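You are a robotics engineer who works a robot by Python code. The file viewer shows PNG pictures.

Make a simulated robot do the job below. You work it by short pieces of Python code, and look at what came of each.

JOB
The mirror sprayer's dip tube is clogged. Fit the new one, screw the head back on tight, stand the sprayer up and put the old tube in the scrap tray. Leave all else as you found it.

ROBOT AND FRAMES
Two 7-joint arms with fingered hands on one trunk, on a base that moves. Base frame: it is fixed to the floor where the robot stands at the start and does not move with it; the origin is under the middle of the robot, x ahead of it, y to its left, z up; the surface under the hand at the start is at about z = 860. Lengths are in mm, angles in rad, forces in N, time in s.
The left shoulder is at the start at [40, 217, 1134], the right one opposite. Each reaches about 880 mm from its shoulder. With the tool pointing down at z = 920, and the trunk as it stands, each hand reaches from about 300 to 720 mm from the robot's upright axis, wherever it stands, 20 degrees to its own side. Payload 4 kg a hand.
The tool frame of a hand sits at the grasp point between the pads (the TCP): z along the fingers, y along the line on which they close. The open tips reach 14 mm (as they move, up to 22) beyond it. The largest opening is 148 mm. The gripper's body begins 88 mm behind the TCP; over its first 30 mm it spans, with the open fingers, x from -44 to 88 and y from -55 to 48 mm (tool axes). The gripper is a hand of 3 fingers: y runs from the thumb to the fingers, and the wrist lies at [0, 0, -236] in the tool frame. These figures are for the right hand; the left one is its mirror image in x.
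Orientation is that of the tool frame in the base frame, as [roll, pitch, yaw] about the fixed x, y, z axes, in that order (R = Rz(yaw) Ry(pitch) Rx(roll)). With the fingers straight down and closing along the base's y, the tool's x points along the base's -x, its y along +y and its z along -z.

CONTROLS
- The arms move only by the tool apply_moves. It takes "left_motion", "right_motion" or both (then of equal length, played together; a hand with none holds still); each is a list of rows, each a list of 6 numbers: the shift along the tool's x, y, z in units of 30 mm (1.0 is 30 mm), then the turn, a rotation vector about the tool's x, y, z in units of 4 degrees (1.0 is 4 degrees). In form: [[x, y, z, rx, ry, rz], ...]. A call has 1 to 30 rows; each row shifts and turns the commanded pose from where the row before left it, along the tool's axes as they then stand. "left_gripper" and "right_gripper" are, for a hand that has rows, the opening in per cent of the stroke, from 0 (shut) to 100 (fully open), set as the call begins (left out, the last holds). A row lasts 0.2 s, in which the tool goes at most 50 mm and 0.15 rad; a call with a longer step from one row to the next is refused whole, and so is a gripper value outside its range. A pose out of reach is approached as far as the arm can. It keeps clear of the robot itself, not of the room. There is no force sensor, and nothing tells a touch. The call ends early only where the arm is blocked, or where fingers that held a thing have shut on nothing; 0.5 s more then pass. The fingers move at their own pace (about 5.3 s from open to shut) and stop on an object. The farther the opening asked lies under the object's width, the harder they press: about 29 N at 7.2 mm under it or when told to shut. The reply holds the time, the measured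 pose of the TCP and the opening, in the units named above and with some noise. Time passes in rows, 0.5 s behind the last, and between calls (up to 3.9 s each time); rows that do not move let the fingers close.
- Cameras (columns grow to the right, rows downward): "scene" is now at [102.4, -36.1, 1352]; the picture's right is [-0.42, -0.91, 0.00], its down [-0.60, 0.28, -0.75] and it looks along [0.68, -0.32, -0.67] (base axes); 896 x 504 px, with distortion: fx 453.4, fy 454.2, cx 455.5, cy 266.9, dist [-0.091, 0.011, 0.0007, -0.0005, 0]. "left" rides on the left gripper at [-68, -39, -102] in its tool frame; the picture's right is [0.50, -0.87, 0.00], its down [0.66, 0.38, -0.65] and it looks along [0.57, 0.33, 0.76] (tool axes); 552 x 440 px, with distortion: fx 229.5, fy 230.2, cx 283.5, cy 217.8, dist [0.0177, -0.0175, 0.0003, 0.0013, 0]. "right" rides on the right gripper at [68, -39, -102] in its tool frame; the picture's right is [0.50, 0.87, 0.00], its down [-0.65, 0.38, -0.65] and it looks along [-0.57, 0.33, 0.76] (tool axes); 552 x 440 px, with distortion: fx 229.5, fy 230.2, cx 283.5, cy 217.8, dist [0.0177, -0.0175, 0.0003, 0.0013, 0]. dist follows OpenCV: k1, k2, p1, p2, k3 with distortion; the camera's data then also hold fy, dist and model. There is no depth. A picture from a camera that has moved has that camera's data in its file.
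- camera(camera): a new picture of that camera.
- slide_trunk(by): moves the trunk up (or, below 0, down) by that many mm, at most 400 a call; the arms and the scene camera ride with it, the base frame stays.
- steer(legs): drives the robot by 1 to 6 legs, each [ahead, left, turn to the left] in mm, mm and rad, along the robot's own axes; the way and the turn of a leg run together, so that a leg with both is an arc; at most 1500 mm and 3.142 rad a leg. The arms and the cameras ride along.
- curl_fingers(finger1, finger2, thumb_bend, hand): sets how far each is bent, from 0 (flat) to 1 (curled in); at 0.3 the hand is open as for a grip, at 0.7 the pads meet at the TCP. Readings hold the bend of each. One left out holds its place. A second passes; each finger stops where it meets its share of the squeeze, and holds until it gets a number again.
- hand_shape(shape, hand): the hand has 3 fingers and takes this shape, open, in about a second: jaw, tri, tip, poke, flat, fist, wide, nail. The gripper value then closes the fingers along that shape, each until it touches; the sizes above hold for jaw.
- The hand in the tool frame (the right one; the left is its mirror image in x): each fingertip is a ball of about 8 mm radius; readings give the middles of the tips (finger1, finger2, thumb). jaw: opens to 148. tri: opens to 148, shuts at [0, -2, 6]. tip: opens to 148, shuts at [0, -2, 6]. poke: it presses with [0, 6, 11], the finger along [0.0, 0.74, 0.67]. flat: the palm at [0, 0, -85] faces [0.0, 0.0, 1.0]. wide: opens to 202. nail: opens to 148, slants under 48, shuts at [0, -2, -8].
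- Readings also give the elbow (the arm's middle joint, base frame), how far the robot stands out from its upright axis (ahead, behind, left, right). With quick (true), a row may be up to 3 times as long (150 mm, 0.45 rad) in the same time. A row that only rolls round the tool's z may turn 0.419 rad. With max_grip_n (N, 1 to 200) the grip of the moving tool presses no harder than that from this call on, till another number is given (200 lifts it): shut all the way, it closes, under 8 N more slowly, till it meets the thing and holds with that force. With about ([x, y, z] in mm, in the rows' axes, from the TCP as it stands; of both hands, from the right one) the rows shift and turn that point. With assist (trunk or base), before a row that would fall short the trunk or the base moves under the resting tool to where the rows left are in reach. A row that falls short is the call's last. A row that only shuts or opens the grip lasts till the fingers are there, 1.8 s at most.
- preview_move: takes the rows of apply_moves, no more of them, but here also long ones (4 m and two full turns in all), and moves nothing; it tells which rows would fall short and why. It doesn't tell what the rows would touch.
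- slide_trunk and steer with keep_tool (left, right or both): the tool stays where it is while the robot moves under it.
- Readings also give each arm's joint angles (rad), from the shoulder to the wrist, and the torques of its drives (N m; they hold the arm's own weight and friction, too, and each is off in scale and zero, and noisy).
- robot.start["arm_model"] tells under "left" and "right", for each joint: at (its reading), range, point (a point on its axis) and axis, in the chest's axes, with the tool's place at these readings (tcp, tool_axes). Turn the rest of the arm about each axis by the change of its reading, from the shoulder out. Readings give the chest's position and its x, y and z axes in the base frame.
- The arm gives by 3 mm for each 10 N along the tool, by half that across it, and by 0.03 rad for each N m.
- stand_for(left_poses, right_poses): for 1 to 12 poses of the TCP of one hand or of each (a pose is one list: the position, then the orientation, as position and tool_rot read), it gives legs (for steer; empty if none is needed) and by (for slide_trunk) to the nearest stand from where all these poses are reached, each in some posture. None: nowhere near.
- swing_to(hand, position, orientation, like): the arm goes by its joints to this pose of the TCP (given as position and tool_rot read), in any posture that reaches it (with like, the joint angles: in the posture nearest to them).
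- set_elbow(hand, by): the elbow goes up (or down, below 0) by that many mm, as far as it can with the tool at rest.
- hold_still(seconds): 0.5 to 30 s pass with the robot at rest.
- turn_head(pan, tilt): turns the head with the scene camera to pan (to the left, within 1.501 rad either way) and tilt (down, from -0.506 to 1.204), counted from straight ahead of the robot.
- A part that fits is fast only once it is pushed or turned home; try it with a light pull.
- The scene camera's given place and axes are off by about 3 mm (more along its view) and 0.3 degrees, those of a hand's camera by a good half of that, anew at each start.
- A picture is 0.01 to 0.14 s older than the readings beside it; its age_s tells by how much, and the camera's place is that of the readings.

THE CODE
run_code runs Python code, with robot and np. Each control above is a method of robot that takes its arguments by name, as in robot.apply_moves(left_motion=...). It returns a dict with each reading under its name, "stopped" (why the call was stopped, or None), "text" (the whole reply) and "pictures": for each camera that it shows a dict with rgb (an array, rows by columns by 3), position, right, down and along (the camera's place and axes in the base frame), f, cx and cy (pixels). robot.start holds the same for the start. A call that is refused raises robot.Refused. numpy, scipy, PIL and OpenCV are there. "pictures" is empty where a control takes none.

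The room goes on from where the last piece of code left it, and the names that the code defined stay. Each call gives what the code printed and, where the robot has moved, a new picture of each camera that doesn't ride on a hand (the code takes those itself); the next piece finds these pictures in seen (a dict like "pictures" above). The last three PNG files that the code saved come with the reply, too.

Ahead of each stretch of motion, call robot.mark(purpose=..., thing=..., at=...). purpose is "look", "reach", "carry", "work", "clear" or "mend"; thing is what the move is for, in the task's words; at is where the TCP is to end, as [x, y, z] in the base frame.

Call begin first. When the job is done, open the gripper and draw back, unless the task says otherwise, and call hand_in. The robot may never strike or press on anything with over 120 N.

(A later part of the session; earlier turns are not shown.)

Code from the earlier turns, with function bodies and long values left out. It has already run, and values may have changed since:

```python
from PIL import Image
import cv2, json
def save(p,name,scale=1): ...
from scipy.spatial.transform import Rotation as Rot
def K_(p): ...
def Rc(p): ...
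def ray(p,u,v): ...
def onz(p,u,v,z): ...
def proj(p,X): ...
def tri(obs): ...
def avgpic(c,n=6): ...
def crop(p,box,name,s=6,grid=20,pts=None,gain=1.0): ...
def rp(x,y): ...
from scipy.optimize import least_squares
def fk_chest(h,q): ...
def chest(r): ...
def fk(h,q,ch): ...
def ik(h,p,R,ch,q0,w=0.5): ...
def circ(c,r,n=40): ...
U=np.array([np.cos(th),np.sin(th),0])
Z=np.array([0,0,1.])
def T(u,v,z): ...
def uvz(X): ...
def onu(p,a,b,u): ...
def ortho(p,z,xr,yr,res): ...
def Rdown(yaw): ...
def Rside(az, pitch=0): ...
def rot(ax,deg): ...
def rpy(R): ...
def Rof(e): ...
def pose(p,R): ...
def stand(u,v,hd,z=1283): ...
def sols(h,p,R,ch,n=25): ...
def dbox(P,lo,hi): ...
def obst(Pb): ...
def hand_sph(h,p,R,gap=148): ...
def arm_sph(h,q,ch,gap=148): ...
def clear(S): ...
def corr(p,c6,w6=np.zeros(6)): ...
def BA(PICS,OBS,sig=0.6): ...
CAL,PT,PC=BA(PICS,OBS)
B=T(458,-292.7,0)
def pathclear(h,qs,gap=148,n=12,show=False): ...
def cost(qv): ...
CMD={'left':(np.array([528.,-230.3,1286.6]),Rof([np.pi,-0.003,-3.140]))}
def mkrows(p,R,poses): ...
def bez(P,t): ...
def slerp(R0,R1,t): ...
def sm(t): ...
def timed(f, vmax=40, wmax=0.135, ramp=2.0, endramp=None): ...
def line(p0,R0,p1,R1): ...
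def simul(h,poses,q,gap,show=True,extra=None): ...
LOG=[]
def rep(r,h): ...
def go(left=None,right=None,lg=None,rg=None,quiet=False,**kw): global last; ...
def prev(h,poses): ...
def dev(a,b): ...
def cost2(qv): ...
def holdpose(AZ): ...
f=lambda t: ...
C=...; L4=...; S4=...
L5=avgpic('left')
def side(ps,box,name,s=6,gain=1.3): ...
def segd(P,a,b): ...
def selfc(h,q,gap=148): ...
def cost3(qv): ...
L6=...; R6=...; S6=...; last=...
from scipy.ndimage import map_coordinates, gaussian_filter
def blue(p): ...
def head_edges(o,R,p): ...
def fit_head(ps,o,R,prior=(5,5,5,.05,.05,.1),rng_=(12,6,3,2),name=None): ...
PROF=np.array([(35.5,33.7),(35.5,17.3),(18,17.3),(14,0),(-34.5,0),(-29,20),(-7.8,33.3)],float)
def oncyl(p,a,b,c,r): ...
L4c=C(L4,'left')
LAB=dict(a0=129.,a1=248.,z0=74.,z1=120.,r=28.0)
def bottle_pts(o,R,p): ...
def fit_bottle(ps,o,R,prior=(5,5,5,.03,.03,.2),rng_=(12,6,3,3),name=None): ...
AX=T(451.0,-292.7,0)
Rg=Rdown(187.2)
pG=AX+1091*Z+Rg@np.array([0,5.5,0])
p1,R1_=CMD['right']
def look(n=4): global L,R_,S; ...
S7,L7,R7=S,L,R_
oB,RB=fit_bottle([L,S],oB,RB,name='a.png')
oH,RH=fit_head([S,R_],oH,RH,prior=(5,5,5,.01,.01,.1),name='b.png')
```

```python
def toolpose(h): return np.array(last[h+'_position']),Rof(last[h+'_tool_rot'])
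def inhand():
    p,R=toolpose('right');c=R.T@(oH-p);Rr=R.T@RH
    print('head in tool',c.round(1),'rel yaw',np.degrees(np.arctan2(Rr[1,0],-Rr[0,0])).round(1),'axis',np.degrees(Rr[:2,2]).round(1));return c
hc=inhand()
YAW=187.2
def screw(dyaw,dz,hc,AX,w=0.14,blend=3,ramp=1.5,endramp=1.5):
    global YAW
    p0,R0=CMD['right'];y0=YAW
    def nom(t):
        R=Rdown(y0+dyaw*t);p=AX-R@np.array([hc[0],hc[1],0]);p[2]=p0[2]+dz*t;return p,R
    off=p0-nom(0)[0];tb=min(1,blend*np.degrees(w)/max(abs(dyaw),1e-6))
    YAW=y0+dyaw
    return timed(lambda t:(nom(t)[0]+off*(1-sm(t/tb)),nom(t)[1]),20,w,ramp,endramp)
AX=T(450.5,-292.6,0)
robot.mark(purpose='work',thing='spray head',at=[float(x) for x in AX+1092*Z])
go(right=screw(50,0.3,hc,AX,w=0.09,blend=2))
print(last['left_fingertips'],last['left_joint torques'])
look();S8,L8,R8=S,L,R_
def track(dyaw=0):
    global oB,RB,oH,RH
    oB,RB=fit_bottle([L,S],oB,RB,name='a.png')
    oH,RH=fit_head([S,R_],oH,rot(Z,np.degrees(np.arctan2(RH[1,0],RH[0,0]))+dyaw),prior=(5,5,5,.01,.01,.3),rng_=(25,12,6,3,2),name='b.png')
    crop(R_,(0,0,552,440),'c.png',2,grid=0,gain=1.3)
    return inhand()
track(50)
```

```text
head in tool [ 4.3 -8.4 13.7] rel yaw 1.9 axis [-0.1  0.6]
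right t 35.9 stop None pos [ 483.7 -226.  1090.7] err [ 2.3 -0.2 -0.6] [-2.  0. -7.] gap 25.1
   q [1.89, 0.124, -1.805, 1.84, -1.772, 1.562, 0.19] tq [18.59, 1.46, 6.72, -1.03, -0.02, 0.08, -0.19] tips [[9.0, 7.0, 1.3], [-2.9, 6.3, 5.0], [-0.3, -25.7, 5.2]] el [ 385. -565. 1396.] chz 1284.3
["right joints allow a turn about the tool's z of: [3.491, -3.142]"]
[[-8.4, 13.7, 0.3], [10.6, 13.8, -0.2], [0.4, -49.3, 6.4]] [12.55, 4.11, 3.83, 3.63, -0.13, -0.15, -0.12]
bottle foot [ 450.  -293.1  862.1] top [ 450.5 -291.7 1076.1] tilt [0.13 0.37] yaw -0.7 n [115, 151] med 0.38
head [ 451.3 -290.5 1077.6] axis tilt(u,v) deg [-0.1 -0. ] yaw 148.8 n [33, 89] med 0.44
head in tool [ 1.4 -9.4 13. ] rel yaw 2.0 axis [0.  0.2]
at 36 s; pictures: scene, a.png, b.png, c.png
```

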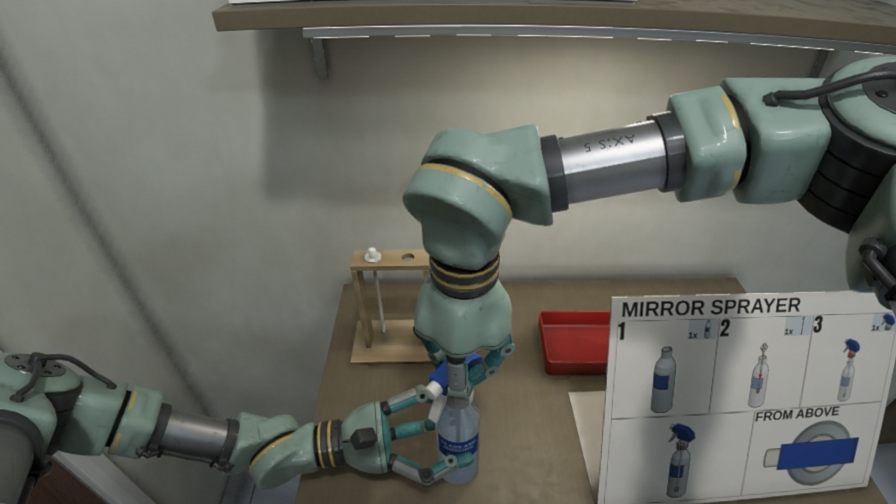

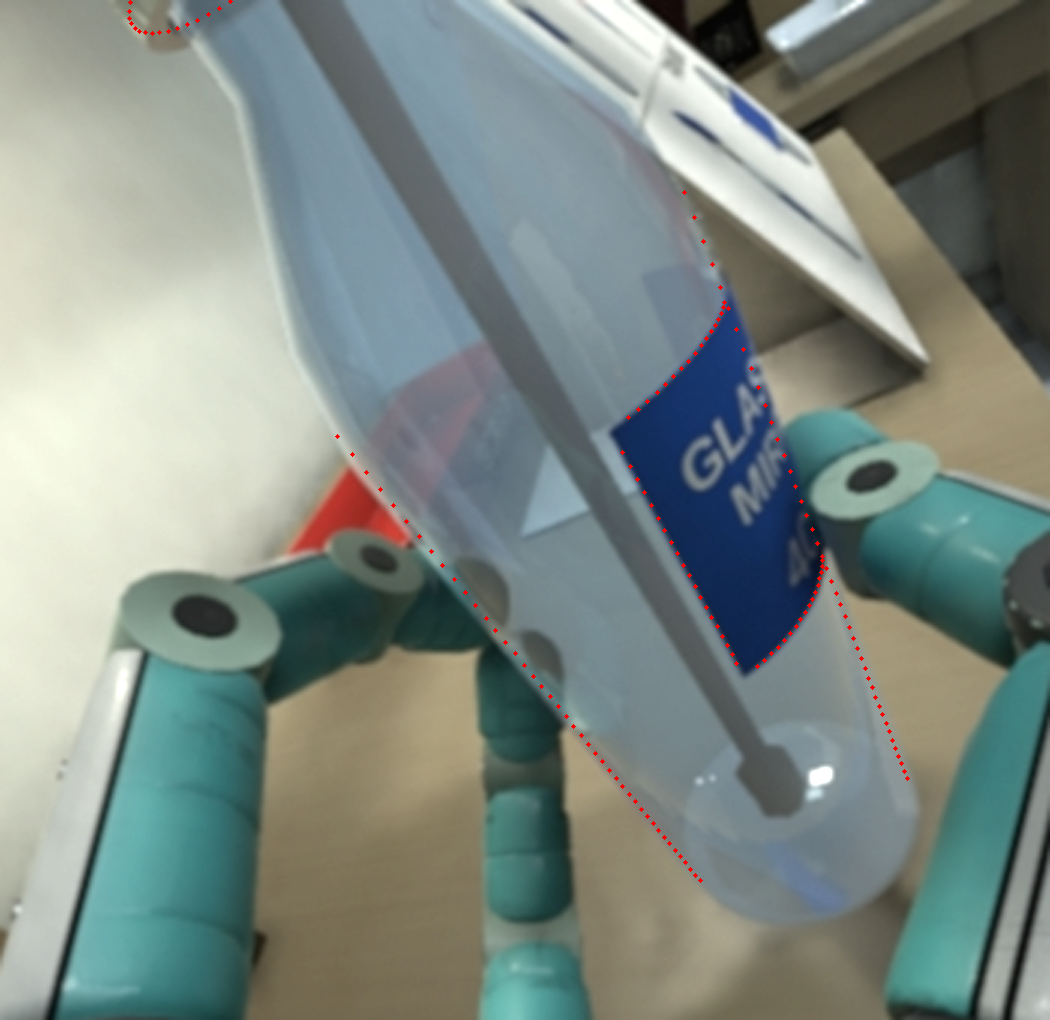

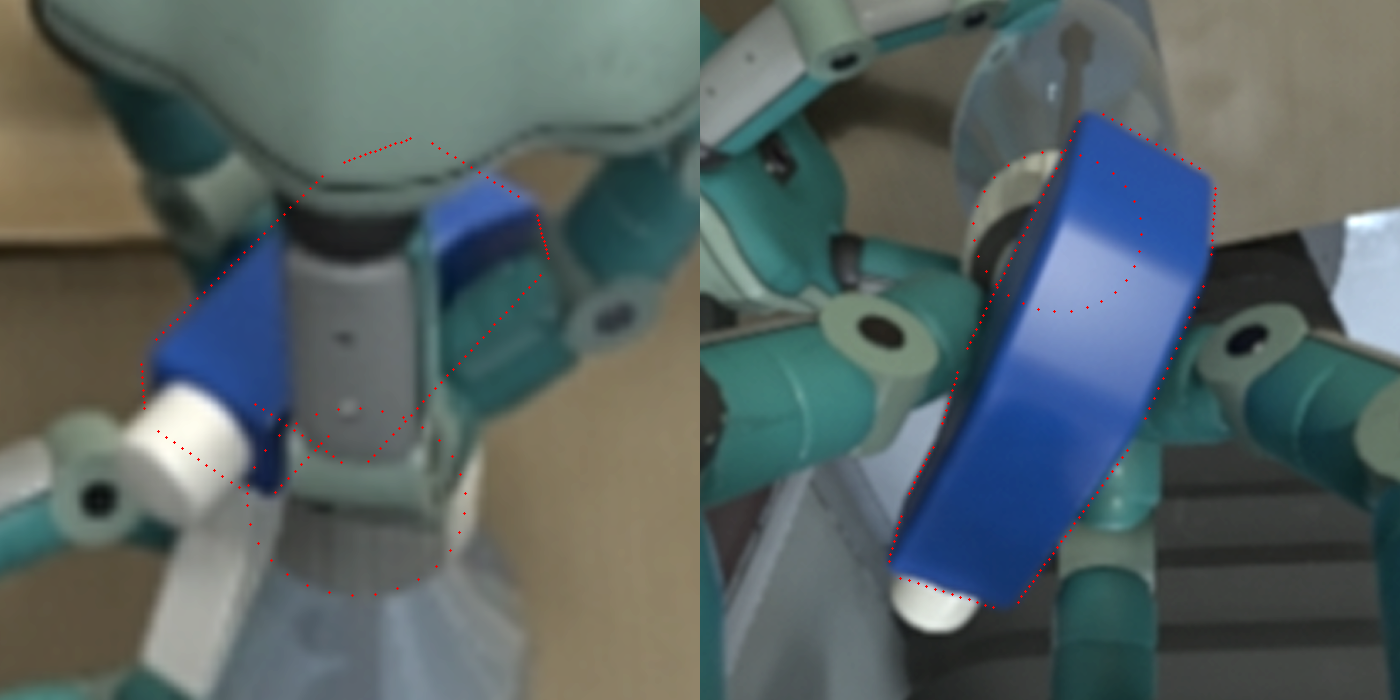

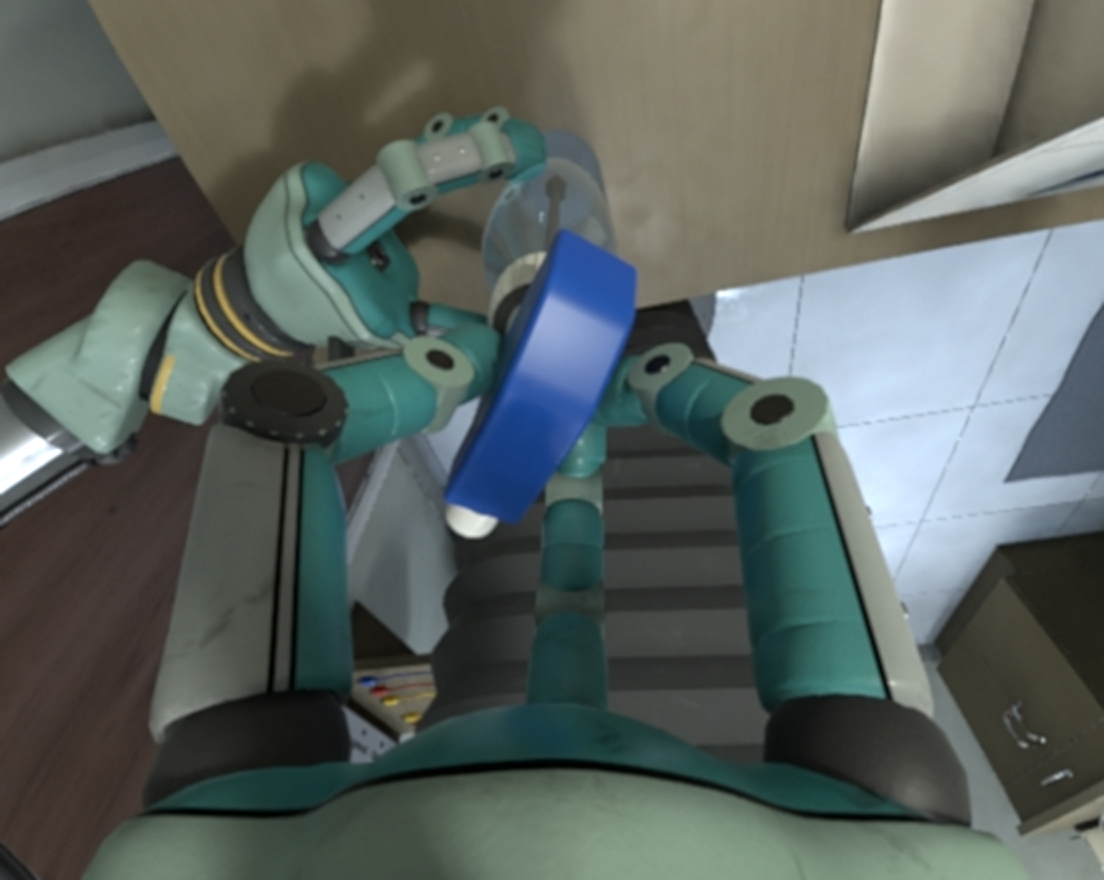

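```python
side([L6,L7,L8],(128,0,196,48),'a.png',9,gain=1.4)
side([R7,R8],(235,115,290,185),'b.png',12,gain=1.4)
for r,c in LOG[-4:]: print(r['right_joint torques'],r['right_bend'])
```

```text
[17.3, -1.0, -6.1, -1.68, 0.01, 0.12, -0.13] [0.3, 0.3, 0.3]
[17.37, 1.34, 5.46, -0.91, -0.08, 0.14, -0.02] [0.53, 0.53, 0.53]
[19.27, 1.81, 6.57, -1.56, -0.05, 0.24, -0.24] [0.7, 0.71, 0.6]
[18.59, 1.46, 6.72, -1.03, -0.02, 0.08, -0.19] [0.71, 0.71, 0.6]
at 36 s; pictures: a.png, b.png
```

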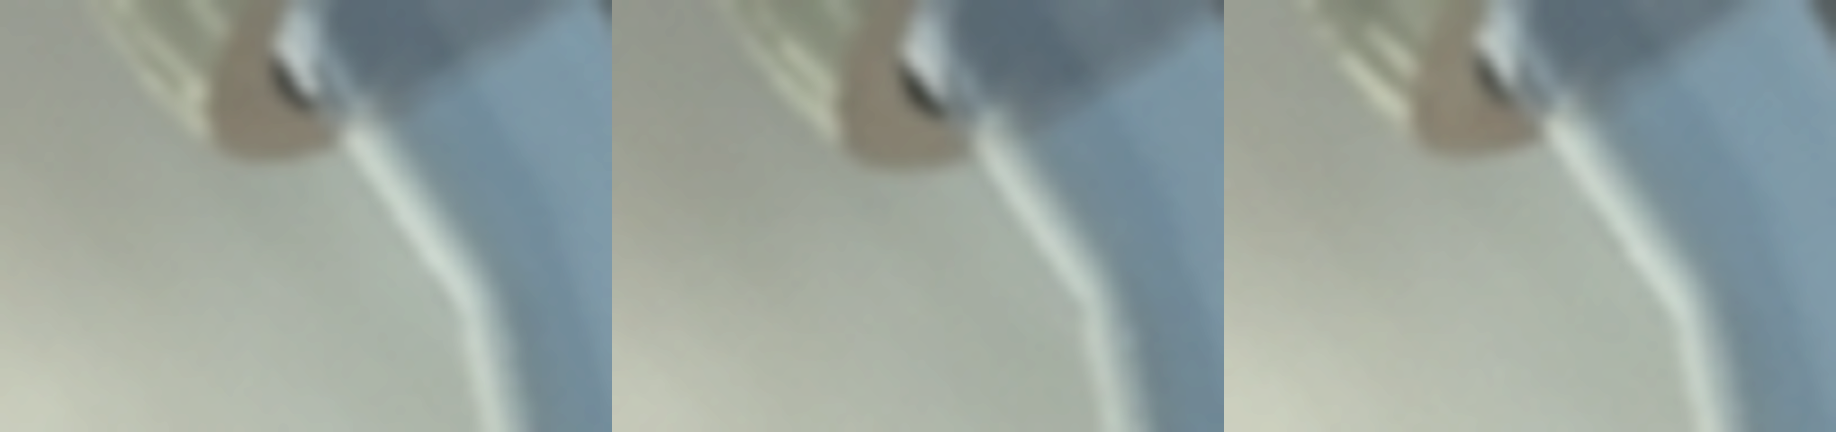

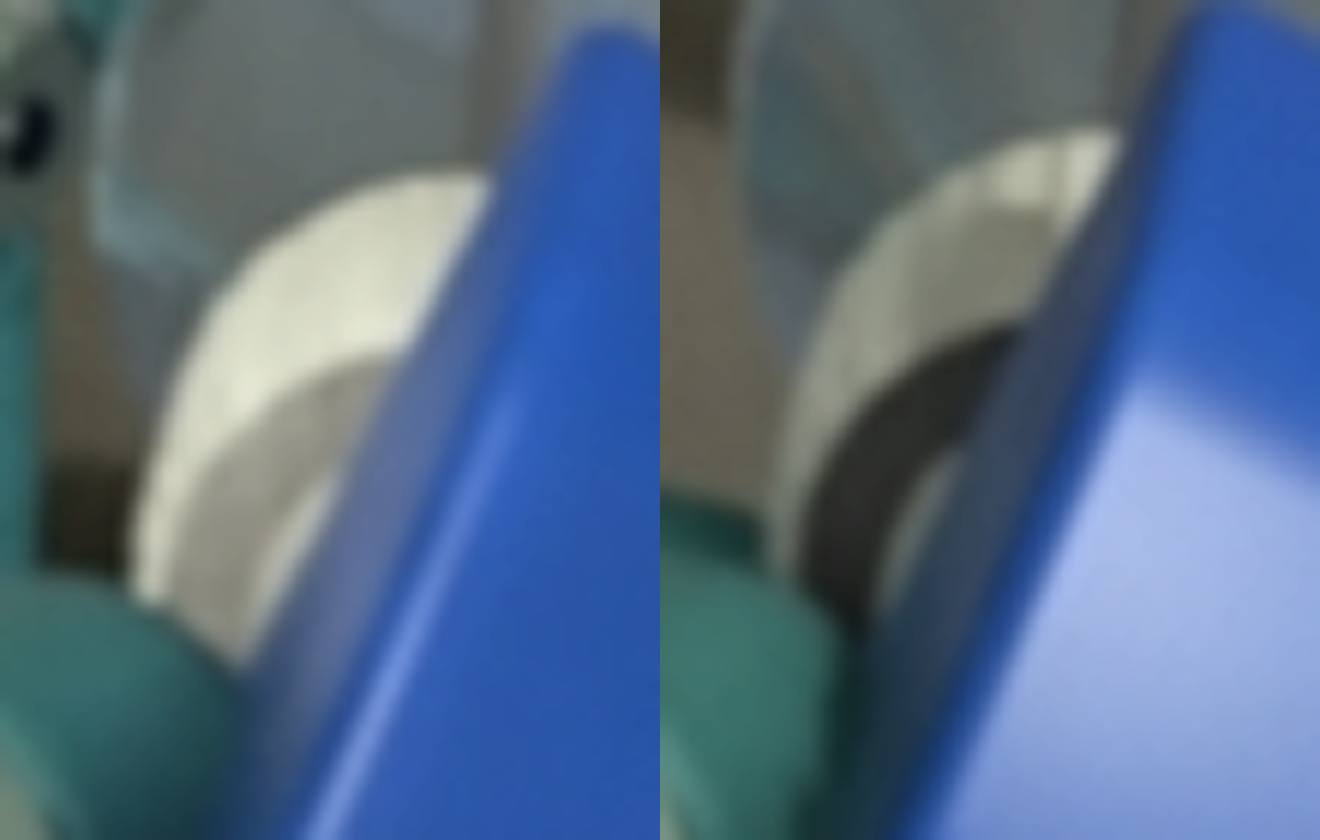

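```python
hc=np.array([3.0,-9.4,13])
go(right=screw(170,2.2,hc,AX,w=0.145))
print(last['left_fingertips'],last['left_joint torques'])
look();S9,L9,R9=S,L,R_
track(170)
side([L6,L8,L9],(128,0,196,48),'c.png',9,gain=1.4)
```

```text
right t 40.8 stop None pos [ 498.6 -215.2 1092.7] err [ 0.4  1.  -0.8] [ 4.  0. -2.] gap 25.2
   q [1.96, 0.077, -1.899, 1.756, -1.644, 1.452, -2.827] tq [18.07, 2.6, 6.45, -1.11, 0.3, 0.3, -0.18] tips [[10.2, 6.5, 2.2], [-2.4, 5.4, 4.7], [-0.3, -25.7, 5.2]] el [ 382. -545. 1416.] chz 1284.3
["right joints allow a turn about the tool's z of: [5.934, 0.0]"]
[[-7.1, 14.8, -0.8], [8.0, 15.1, -1.2], [-1.3, -48.8, 5.8]] [12.38, 5.03, 3.8, 2.44, 0.23, 0.09, 0.04]
bottle foot [ 452.4 -291.5  861.6] top [ 448.3 -291.7 1075.5] tilt [-1.08 -0.05] yaw 1.1 n [116, 141] med 0.31
head [ 445.1 -290.  1083.3] axis tilt(u,v) deg [-0.9 -3.3] yaw -36.3 n [85, 101] med 0.47
head in tool [  8.  -13.2   9.4] rel yaw 6.5 axis [-1.8 -2.6]
at 41 s; pictures: scene, a.png, b.png, c.png
```

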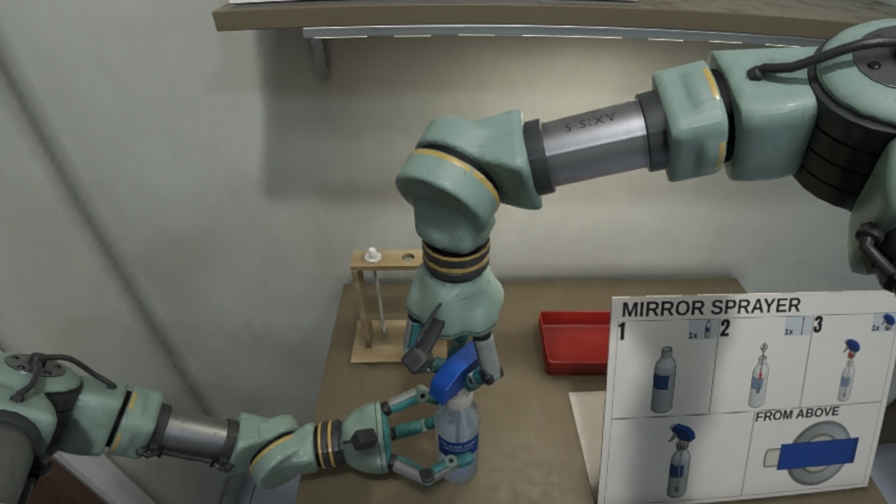

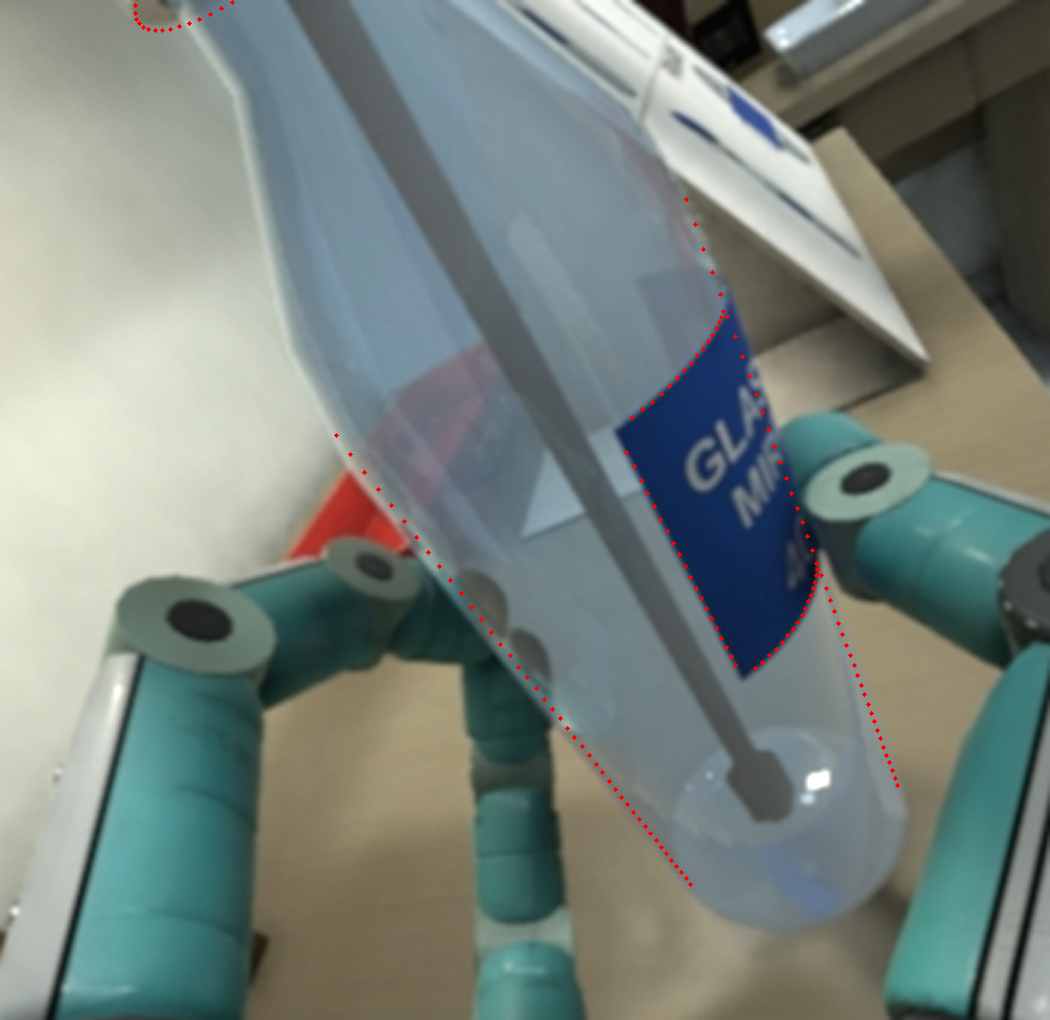

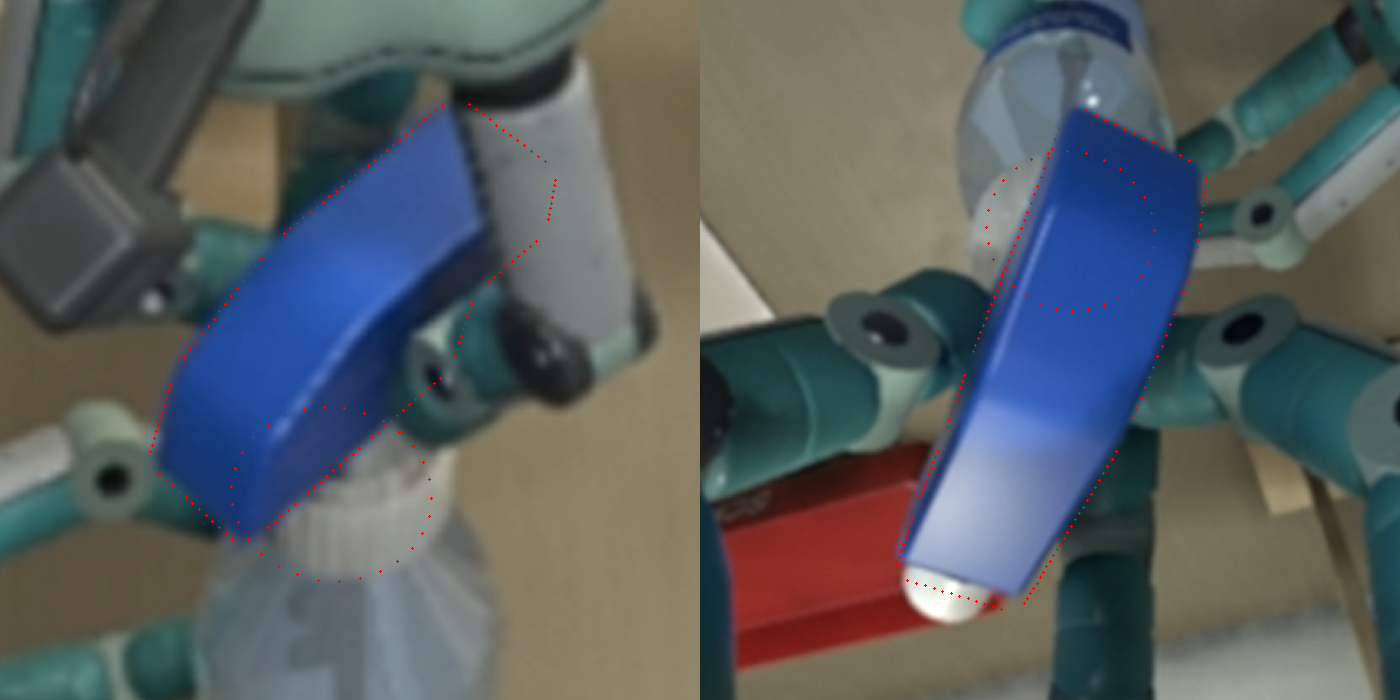

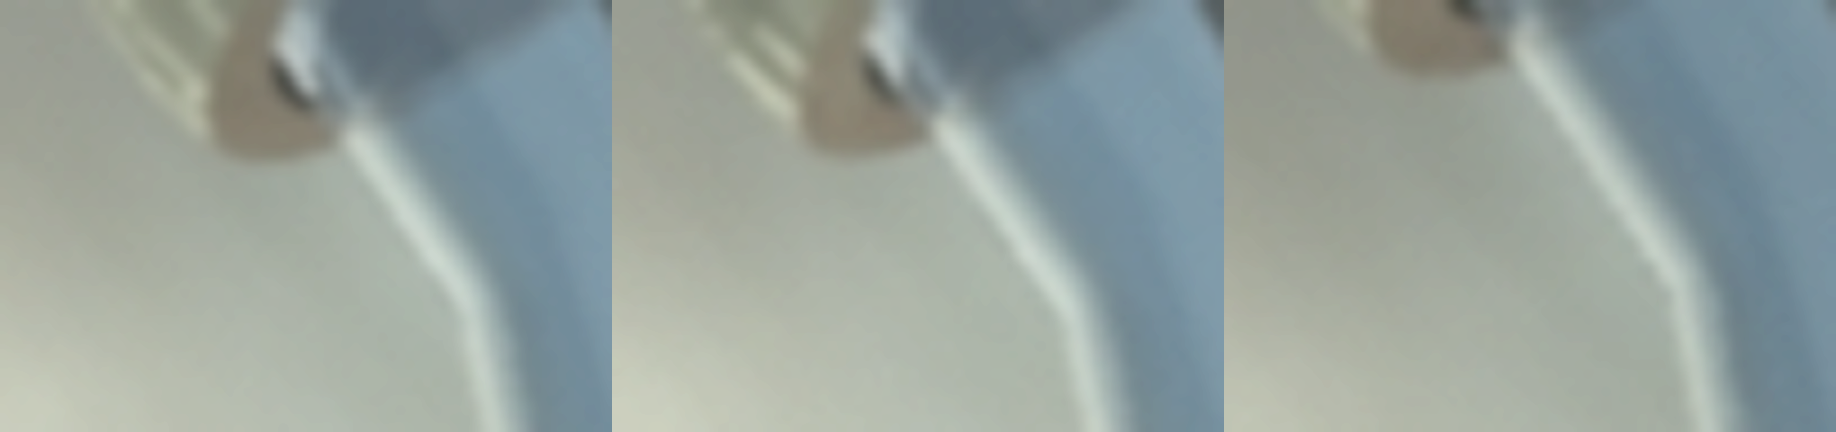

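```python
side([R7,R8,R9],(190,90,360,290),'c.png',4,gain=1.4)
p,R=toolpose('right')
oH,RH=fit_head([S,R_],p+R@[3,-9.5,13],rot(Z,320),prior=(5,5,5,.02,.02,.3),rng_=(8,4,3,2),name='b.png');inhand()
oH,RH=fit_head([R_],p+R@[3,-9.5,13],rot(Z,320),prior=(5,5,5,.02,.02,.3),rng_=(8,4,3,2));inhand()
print(proj(L,[oB+RB@[16.5,5.4,z] for z in (170,175,180)]))
print(last['left_bend'],last['right_bend'])
```

```text
head [ 445.1 -290.  1083.5] axis tilt(u,v) deg [-1.2 -3.3] yaw -36.3 n [86, 101] med 0.45
head in tool [  8.  -13.1   9.1] rel yaw 6.6 axis [-1.7 -2.9]
head [ 446.1 -290.9 1078.8] axis tilt(u,v) deg [ 0.3 -0.8] yaw -37.4 n [106] med 0.4
head in tool [  6.6 -12.9  13.8] rel yaw 5.5 axis [-0.6 -0. ]
[[173.389  42.007]
 [162.512  26.294]
 [151.055   9.758]]
[0.7, 0.7, 0.47] [0.7, 0.71, 0.59]
at 41 s; pictures: b.png
```

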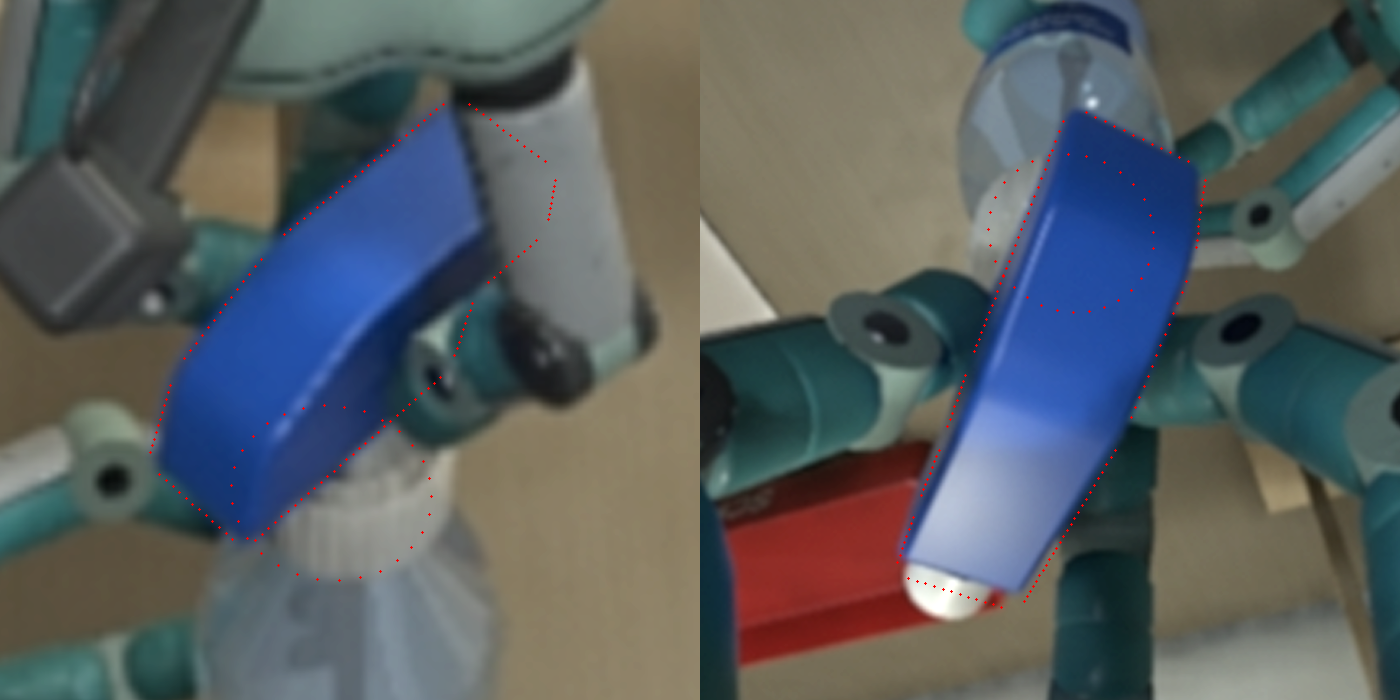

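```python
import itertools
_n=itertools.count()
def nm(): return 'p%03d.png'%next(_n)
CAL['right'][0]=1.4
p,R=CMD['right']
go(right=[(p+2*Z+1.2*U,R),(p+4*Z+2.4*U,R)])
print(last['left_position'],last['left_fingertips'],last['left_joint torques'])
look();S10,L10,R10=S,L,R_
oB,RB=fit_bottle([L,S],oB,RB)
side([L6,L9,L10],(128,0,196,48),nm(),9,gain=1.4)
side([R8,R9,R10],(190,90,360,290),nm(),4,gain=1.4)
```

```text
right t 41.7 stop None pos [ 498.9 -215.4 1095.2] err [-1.6  0.5 -2.3] [ 5.  1. -2.] gap 24.7
   q [1.962, 0.077, -1.897, 1.747, -1.639, 1.457, -2.84] tq [20.54, 2.83, 7.47, -2.73, 0.09, 0.17, -0.21] tips [[10.2, 6.5, 2.2], [-2.4, 5.4, 4.7], [-0.3, -25.7, 5.2]] el [ 381. -545. 1414.] chz 1284.3
["right joints allow a turn about the tool's z of: [5.934, 0.0]"]
[508.0, -214.1, 952.7] [[-7.1, 14.8, -0.8], [6.6, 14.9, -0.7], [-1.3, -48.8, 5.8]] [10.83, 4.96, 1.9, 1.86, -0.04, 0.8, -0.11]
bottle foot [ 452.  -291.6  864.5] top [ 449.2 -291.9 1078.5] tilt [-0.76 -0.07] yaw 1.1 n [115, 141] med 0.41
at 42 s; pictures: scene, p000.png
```

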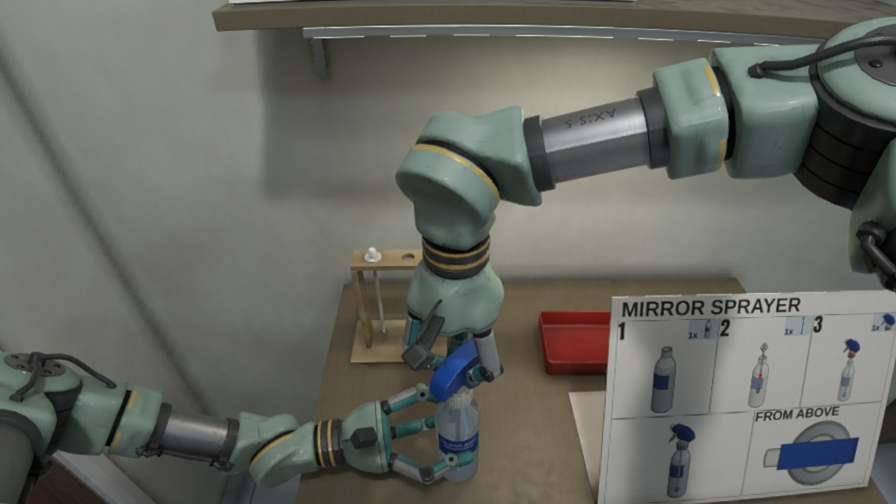

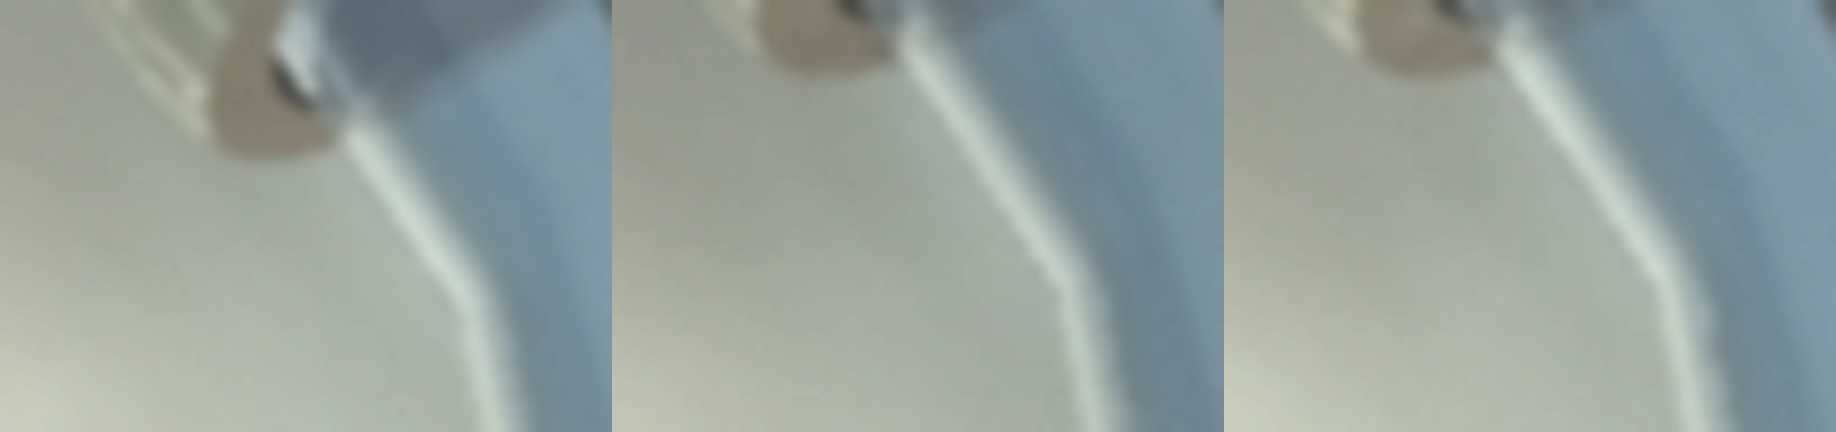

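```python
p,R=CMD['right']
def windback(p,dy,ztop):
    global YAW
    R=Rdown(YAW);PL=[(p,R)]*2
    top=np.array([p[0],p[1],ztop])
    PL+=[(p+(top-p)*t,R) for t in (.2,.65,1)]
    n=int(np.ceil(abs(np.radians(dy))/0.41))
    PL+=[(top,Rdown(YAW+dy*(i+1)/n)) for i in range(n)]
    YAW+=dy;return PL
print(YAW)
PL=[(p-4*Z,R)]+windback(p-4*Z,-336,1135)
prev('right',PL)
go(right=PL,rg=42)
look();S11,L11,R11=S,L,R_
oB,RB=fit_bottle([L,S],oB,RB)
oH,RH=fit_head([S,R_],oB+RB[:,2]*218,rot(Z,322),prior=(5,5,5,.004,.004,.3),rng_=(12,6,3,2),name=nm());inhand()
```

```text
407.2
every row is in reach
right fingertips at the last pose, as now bent (base frame): [[493.0, -206.0, 1133.0], [504.0, -210.0, 1130.0], [492.0, -240.0, 1130.0]]
right t 46.5 stop None pos [ 500.  -214.5 1135.1] err [-0.5  1.4  0.1] [0. 5. 5.] gap 61.9
   q [1.997, 0.093, -1.817, 1.716, -1.635, 1.58, 2.95] tq [16.69, 1.48, 4.92, -2.37, 0.15, 0.32, -0.06] tips [[33.2, 19.0, 6.3], [-33.1, 20.4, 6.5], [-0.2, -38.9, 6.8]] el [ 376. -549. 1428.] chz 1283.5
["right joints allow a turn about the tool's z of: [0.0, -5.934]"]
bottle foot [ 451.6 -291.7  861.4] top [ 451.6 -291.1 1075.4] tilt [0.01 0.14] yaw 1.7 n [112, 139] med 0.44
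head [ 452.6 -291.6 1078.3] axis tilt(u,v) deg [0.1 0.3] yaw -37.8 n [119, 129] med 0.2
head in tool [ 6.1 -7.6 56.8] rel yaw -19.2 axis [0.3 0.2]
at 47 s; pictures: scene, p002.png
```

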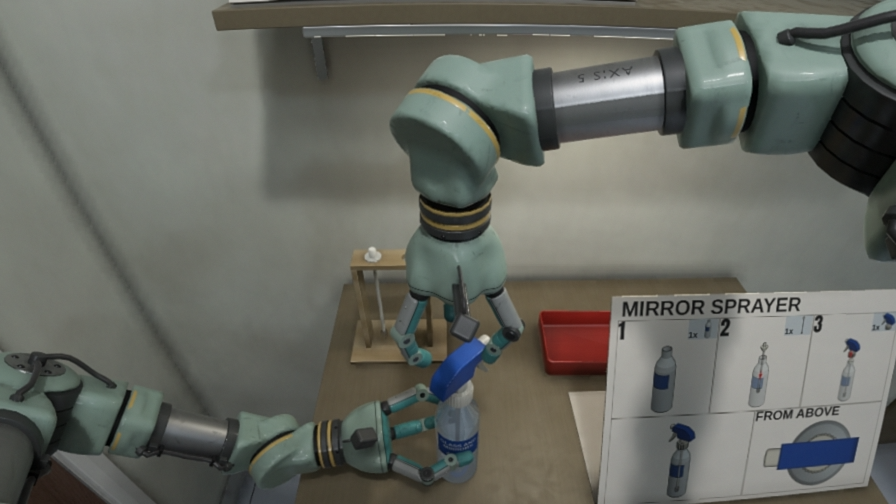

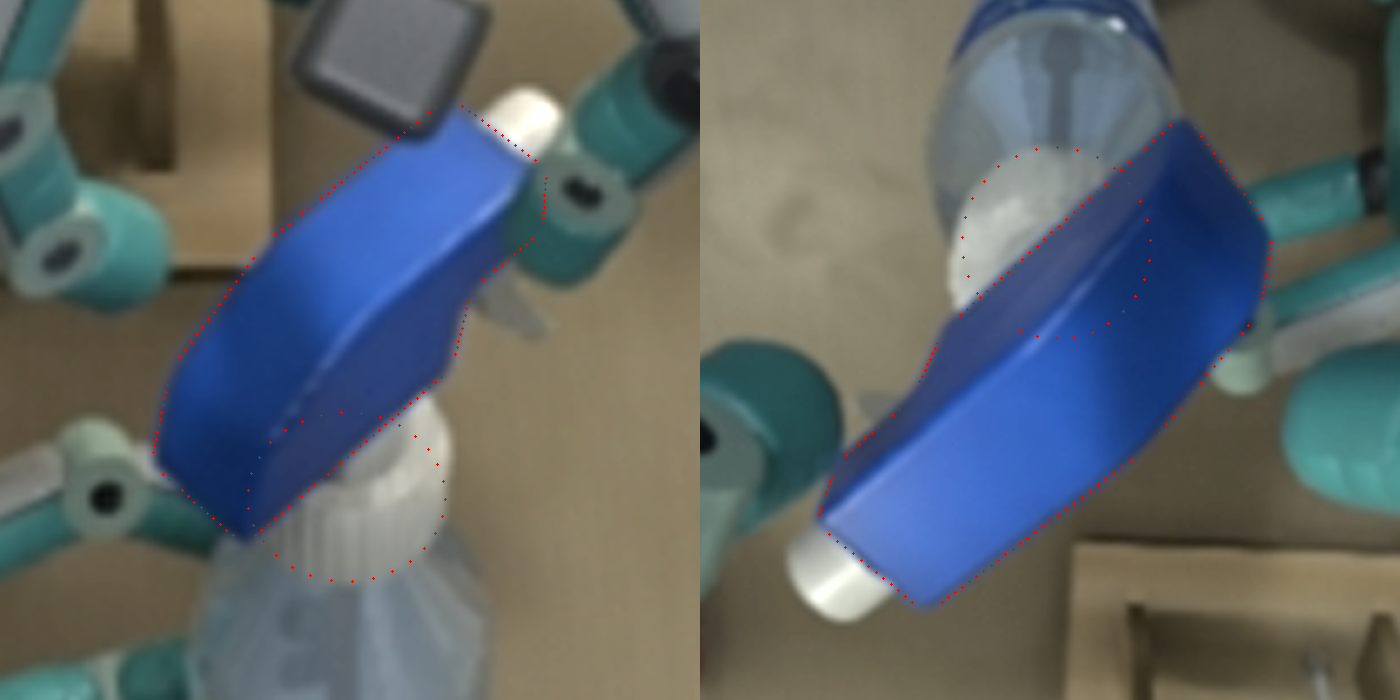

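```python
AX=T(452.0,-291.5,0);R=Rdown(YAW)
def at(c,z,R): return AX+z*Z-R@np.array([c[0],c[1],0])
p1=CMD['right'][0];pa=at((2.0,-13.6),1094,R);pb=at((1.5,-8.5),1094,R)
go(right=timed(lambda t:(bez([p1,pa+30*Z,pa],t),R),14,0.1,1,2),rg=45)
go(right=[(pa+(pb-pa)*t,R) for t in (0,.25,.6,1,1)],rg=0)
look();S12,L12,R12=S,L,R_
oB,RB=fit_bottle([L,S],oB,RB)
oH,RH=fit_head([S,R_],oB+RB[:,2]*217,rot(Z,338),prior=(5,5,5,.004,.004,.3),rng_=(15,8,4,2),name=nm());inhand()
```

```text
right t 48.1 stop None pos [ 498.4 -205.8 1094.5] err [1.2 1.7 0.5] [0. 5. 4.] gap 66.1
   q [1.901, 0.07, -1.819, 1.73, -1.73, 1.557, 3.018] tq [17.3, 1.91, 6.03, -1.35, -0.02, 0.29, -0.01] tips [[35.4, 20.2, 5.8], [-35.5, 20.3, 6.5], [0.0, -40.5, 6.0]] el [ 387. -542. 1394.] chz 1283.6
["right joints allow a turn about the tool's z of: [0.0, -5.934]"]
right t 52.2 stop None pos [ 494.6 -210.7 1093.6] err [-0.5  1.5 -0.4] [2. 5. 1.] gap 29.5
   q [1.876, 0.091, -1.789, 1.754, -1.772, 1.59, 3.026] tq [18.38, 2.02, 6.41, -0.6, 0.48, 0.62, -0.14] tips [[10.6, 7.4, -0.1], [2.4, 4.9, 2.7], [0.1, -27.8, 4.6]] el [ 388. -552. 1388.] chz 1283.5
["right joints allow a turn about the tool's z of: [0.0, -5.934]"]
bottle foot [ 453.9 -291.1  862.3] top [ 448.1 -291.9 1076.2] tilt [-1.53 -0.22] yaw 1.4 n [116, 141] med 0.33
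head [ 448.  -291.4 1078.8] axis tilt(u,v) deg [ 0.  -0.1] yaw -22.9 n [94, 107] med 0.3
head in tool [  4.1 -11.6  14.8] rel yaw -4.1 axis [0.2 0. ]
at 52 s; pictures: scene, p003.png
```

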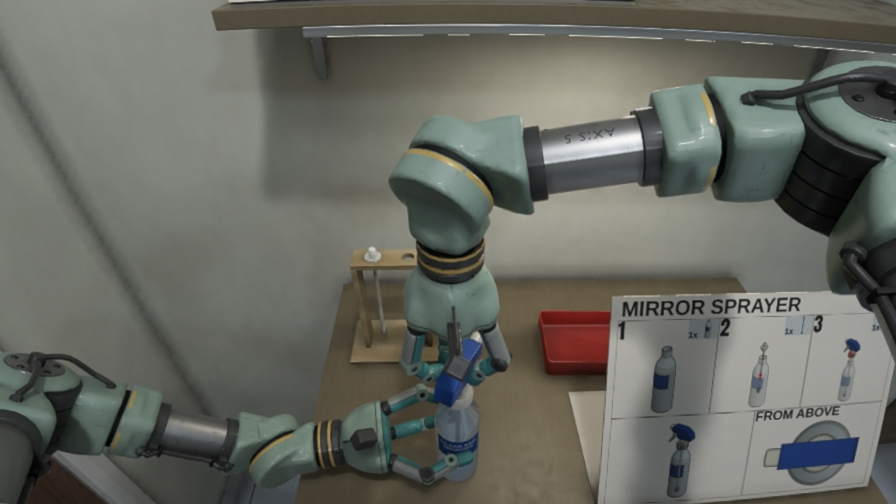

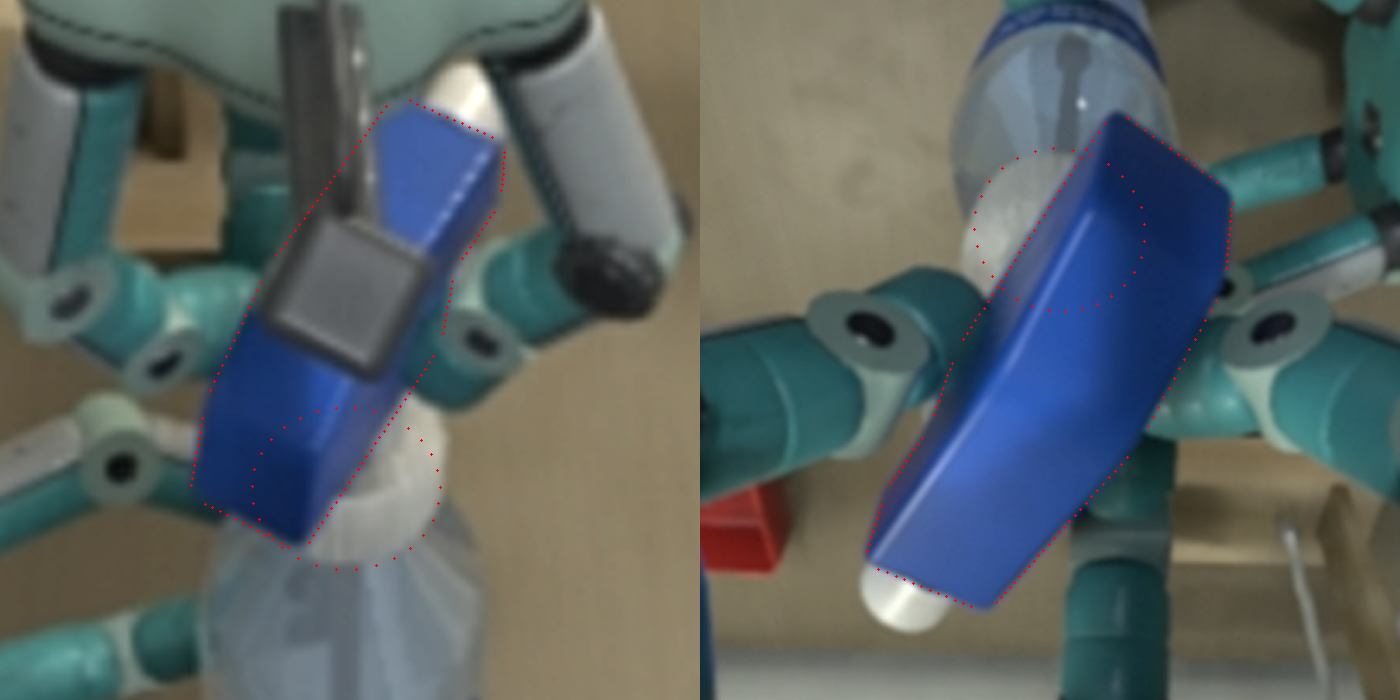

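```python
hc=np.array([3.5,-11.5,14.5])
go(right=screw(135,1.6+2.5,hc,AX,w=0.145))
print(last['left_position'],last['left_fingertips'],last['left_joint torques'])
def track(dyaw=0):
    global oB,RB,oH,RH
    look()
    oB,RB=fit_bottle([L,S],oB,RB)
    p,R=toolpose('right')
    oH,RH=fit_head([S,R_],p+R@hc,rot(Z,np.degrees(np.arctan2(RH[1,0],RH[0,0]))+dyaw),prior=(5,5,5,.004,.004,.3),rng_=(15,8,4,2),name=nm());inhand()
    side([L6,L10,L],(118,0,196,58),nm(),8,gain=1.4)
track(135);S13,L13,R13=S,L,R_
```

```text
right t 56.3 stop None pos [ 477.9 -220.5 1094.6] err [-1.1  1.2 -3.5] [1. 5. 1.] gap 28.4
   q [1.951, 0.101, -1.857, 1.838, -1.682, 1.482, 0.745] tq [18.57, 2.64, 6.68, -2.33, 0.04, 0.12, -0.13] tips [[9.4, 6.0, -0.8], [-1.1, 2.9, 5.3], [0.3, -29.3, 4.2]] el [ 380. -557. 1413.] chz 1283.5
["right joints allow a turn about the tool's z of: [2.269, -3.665]"]
[507.9, -214.3, 951.5] [[-5.5, 16.2, -1.9], [7.7, 15.9, -2.1], [0.0, -48.2, 6.3]] [11.6, 4.38, 2.89, 2.36, -0.01, 0.33, -0.04]
bottle foot [ 453.2 -291.8  863.6] top [ 450.3 -290.3 1077.6] tilt [-0.78  0.39] yaw 1.2 n [113, 142] med 0.3
head [ 451.1 -291.2 1081.7] axis tilt(u,v) deg [-1.   0.1] yaw 107.0 n [26, 108] med 0.46
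head in tool [  4.6 -11.2  12.8] rel yaw -9.2 axis [-0.5  1.1]
at 56 s; pictures: scene, p004.png, p005.png
```

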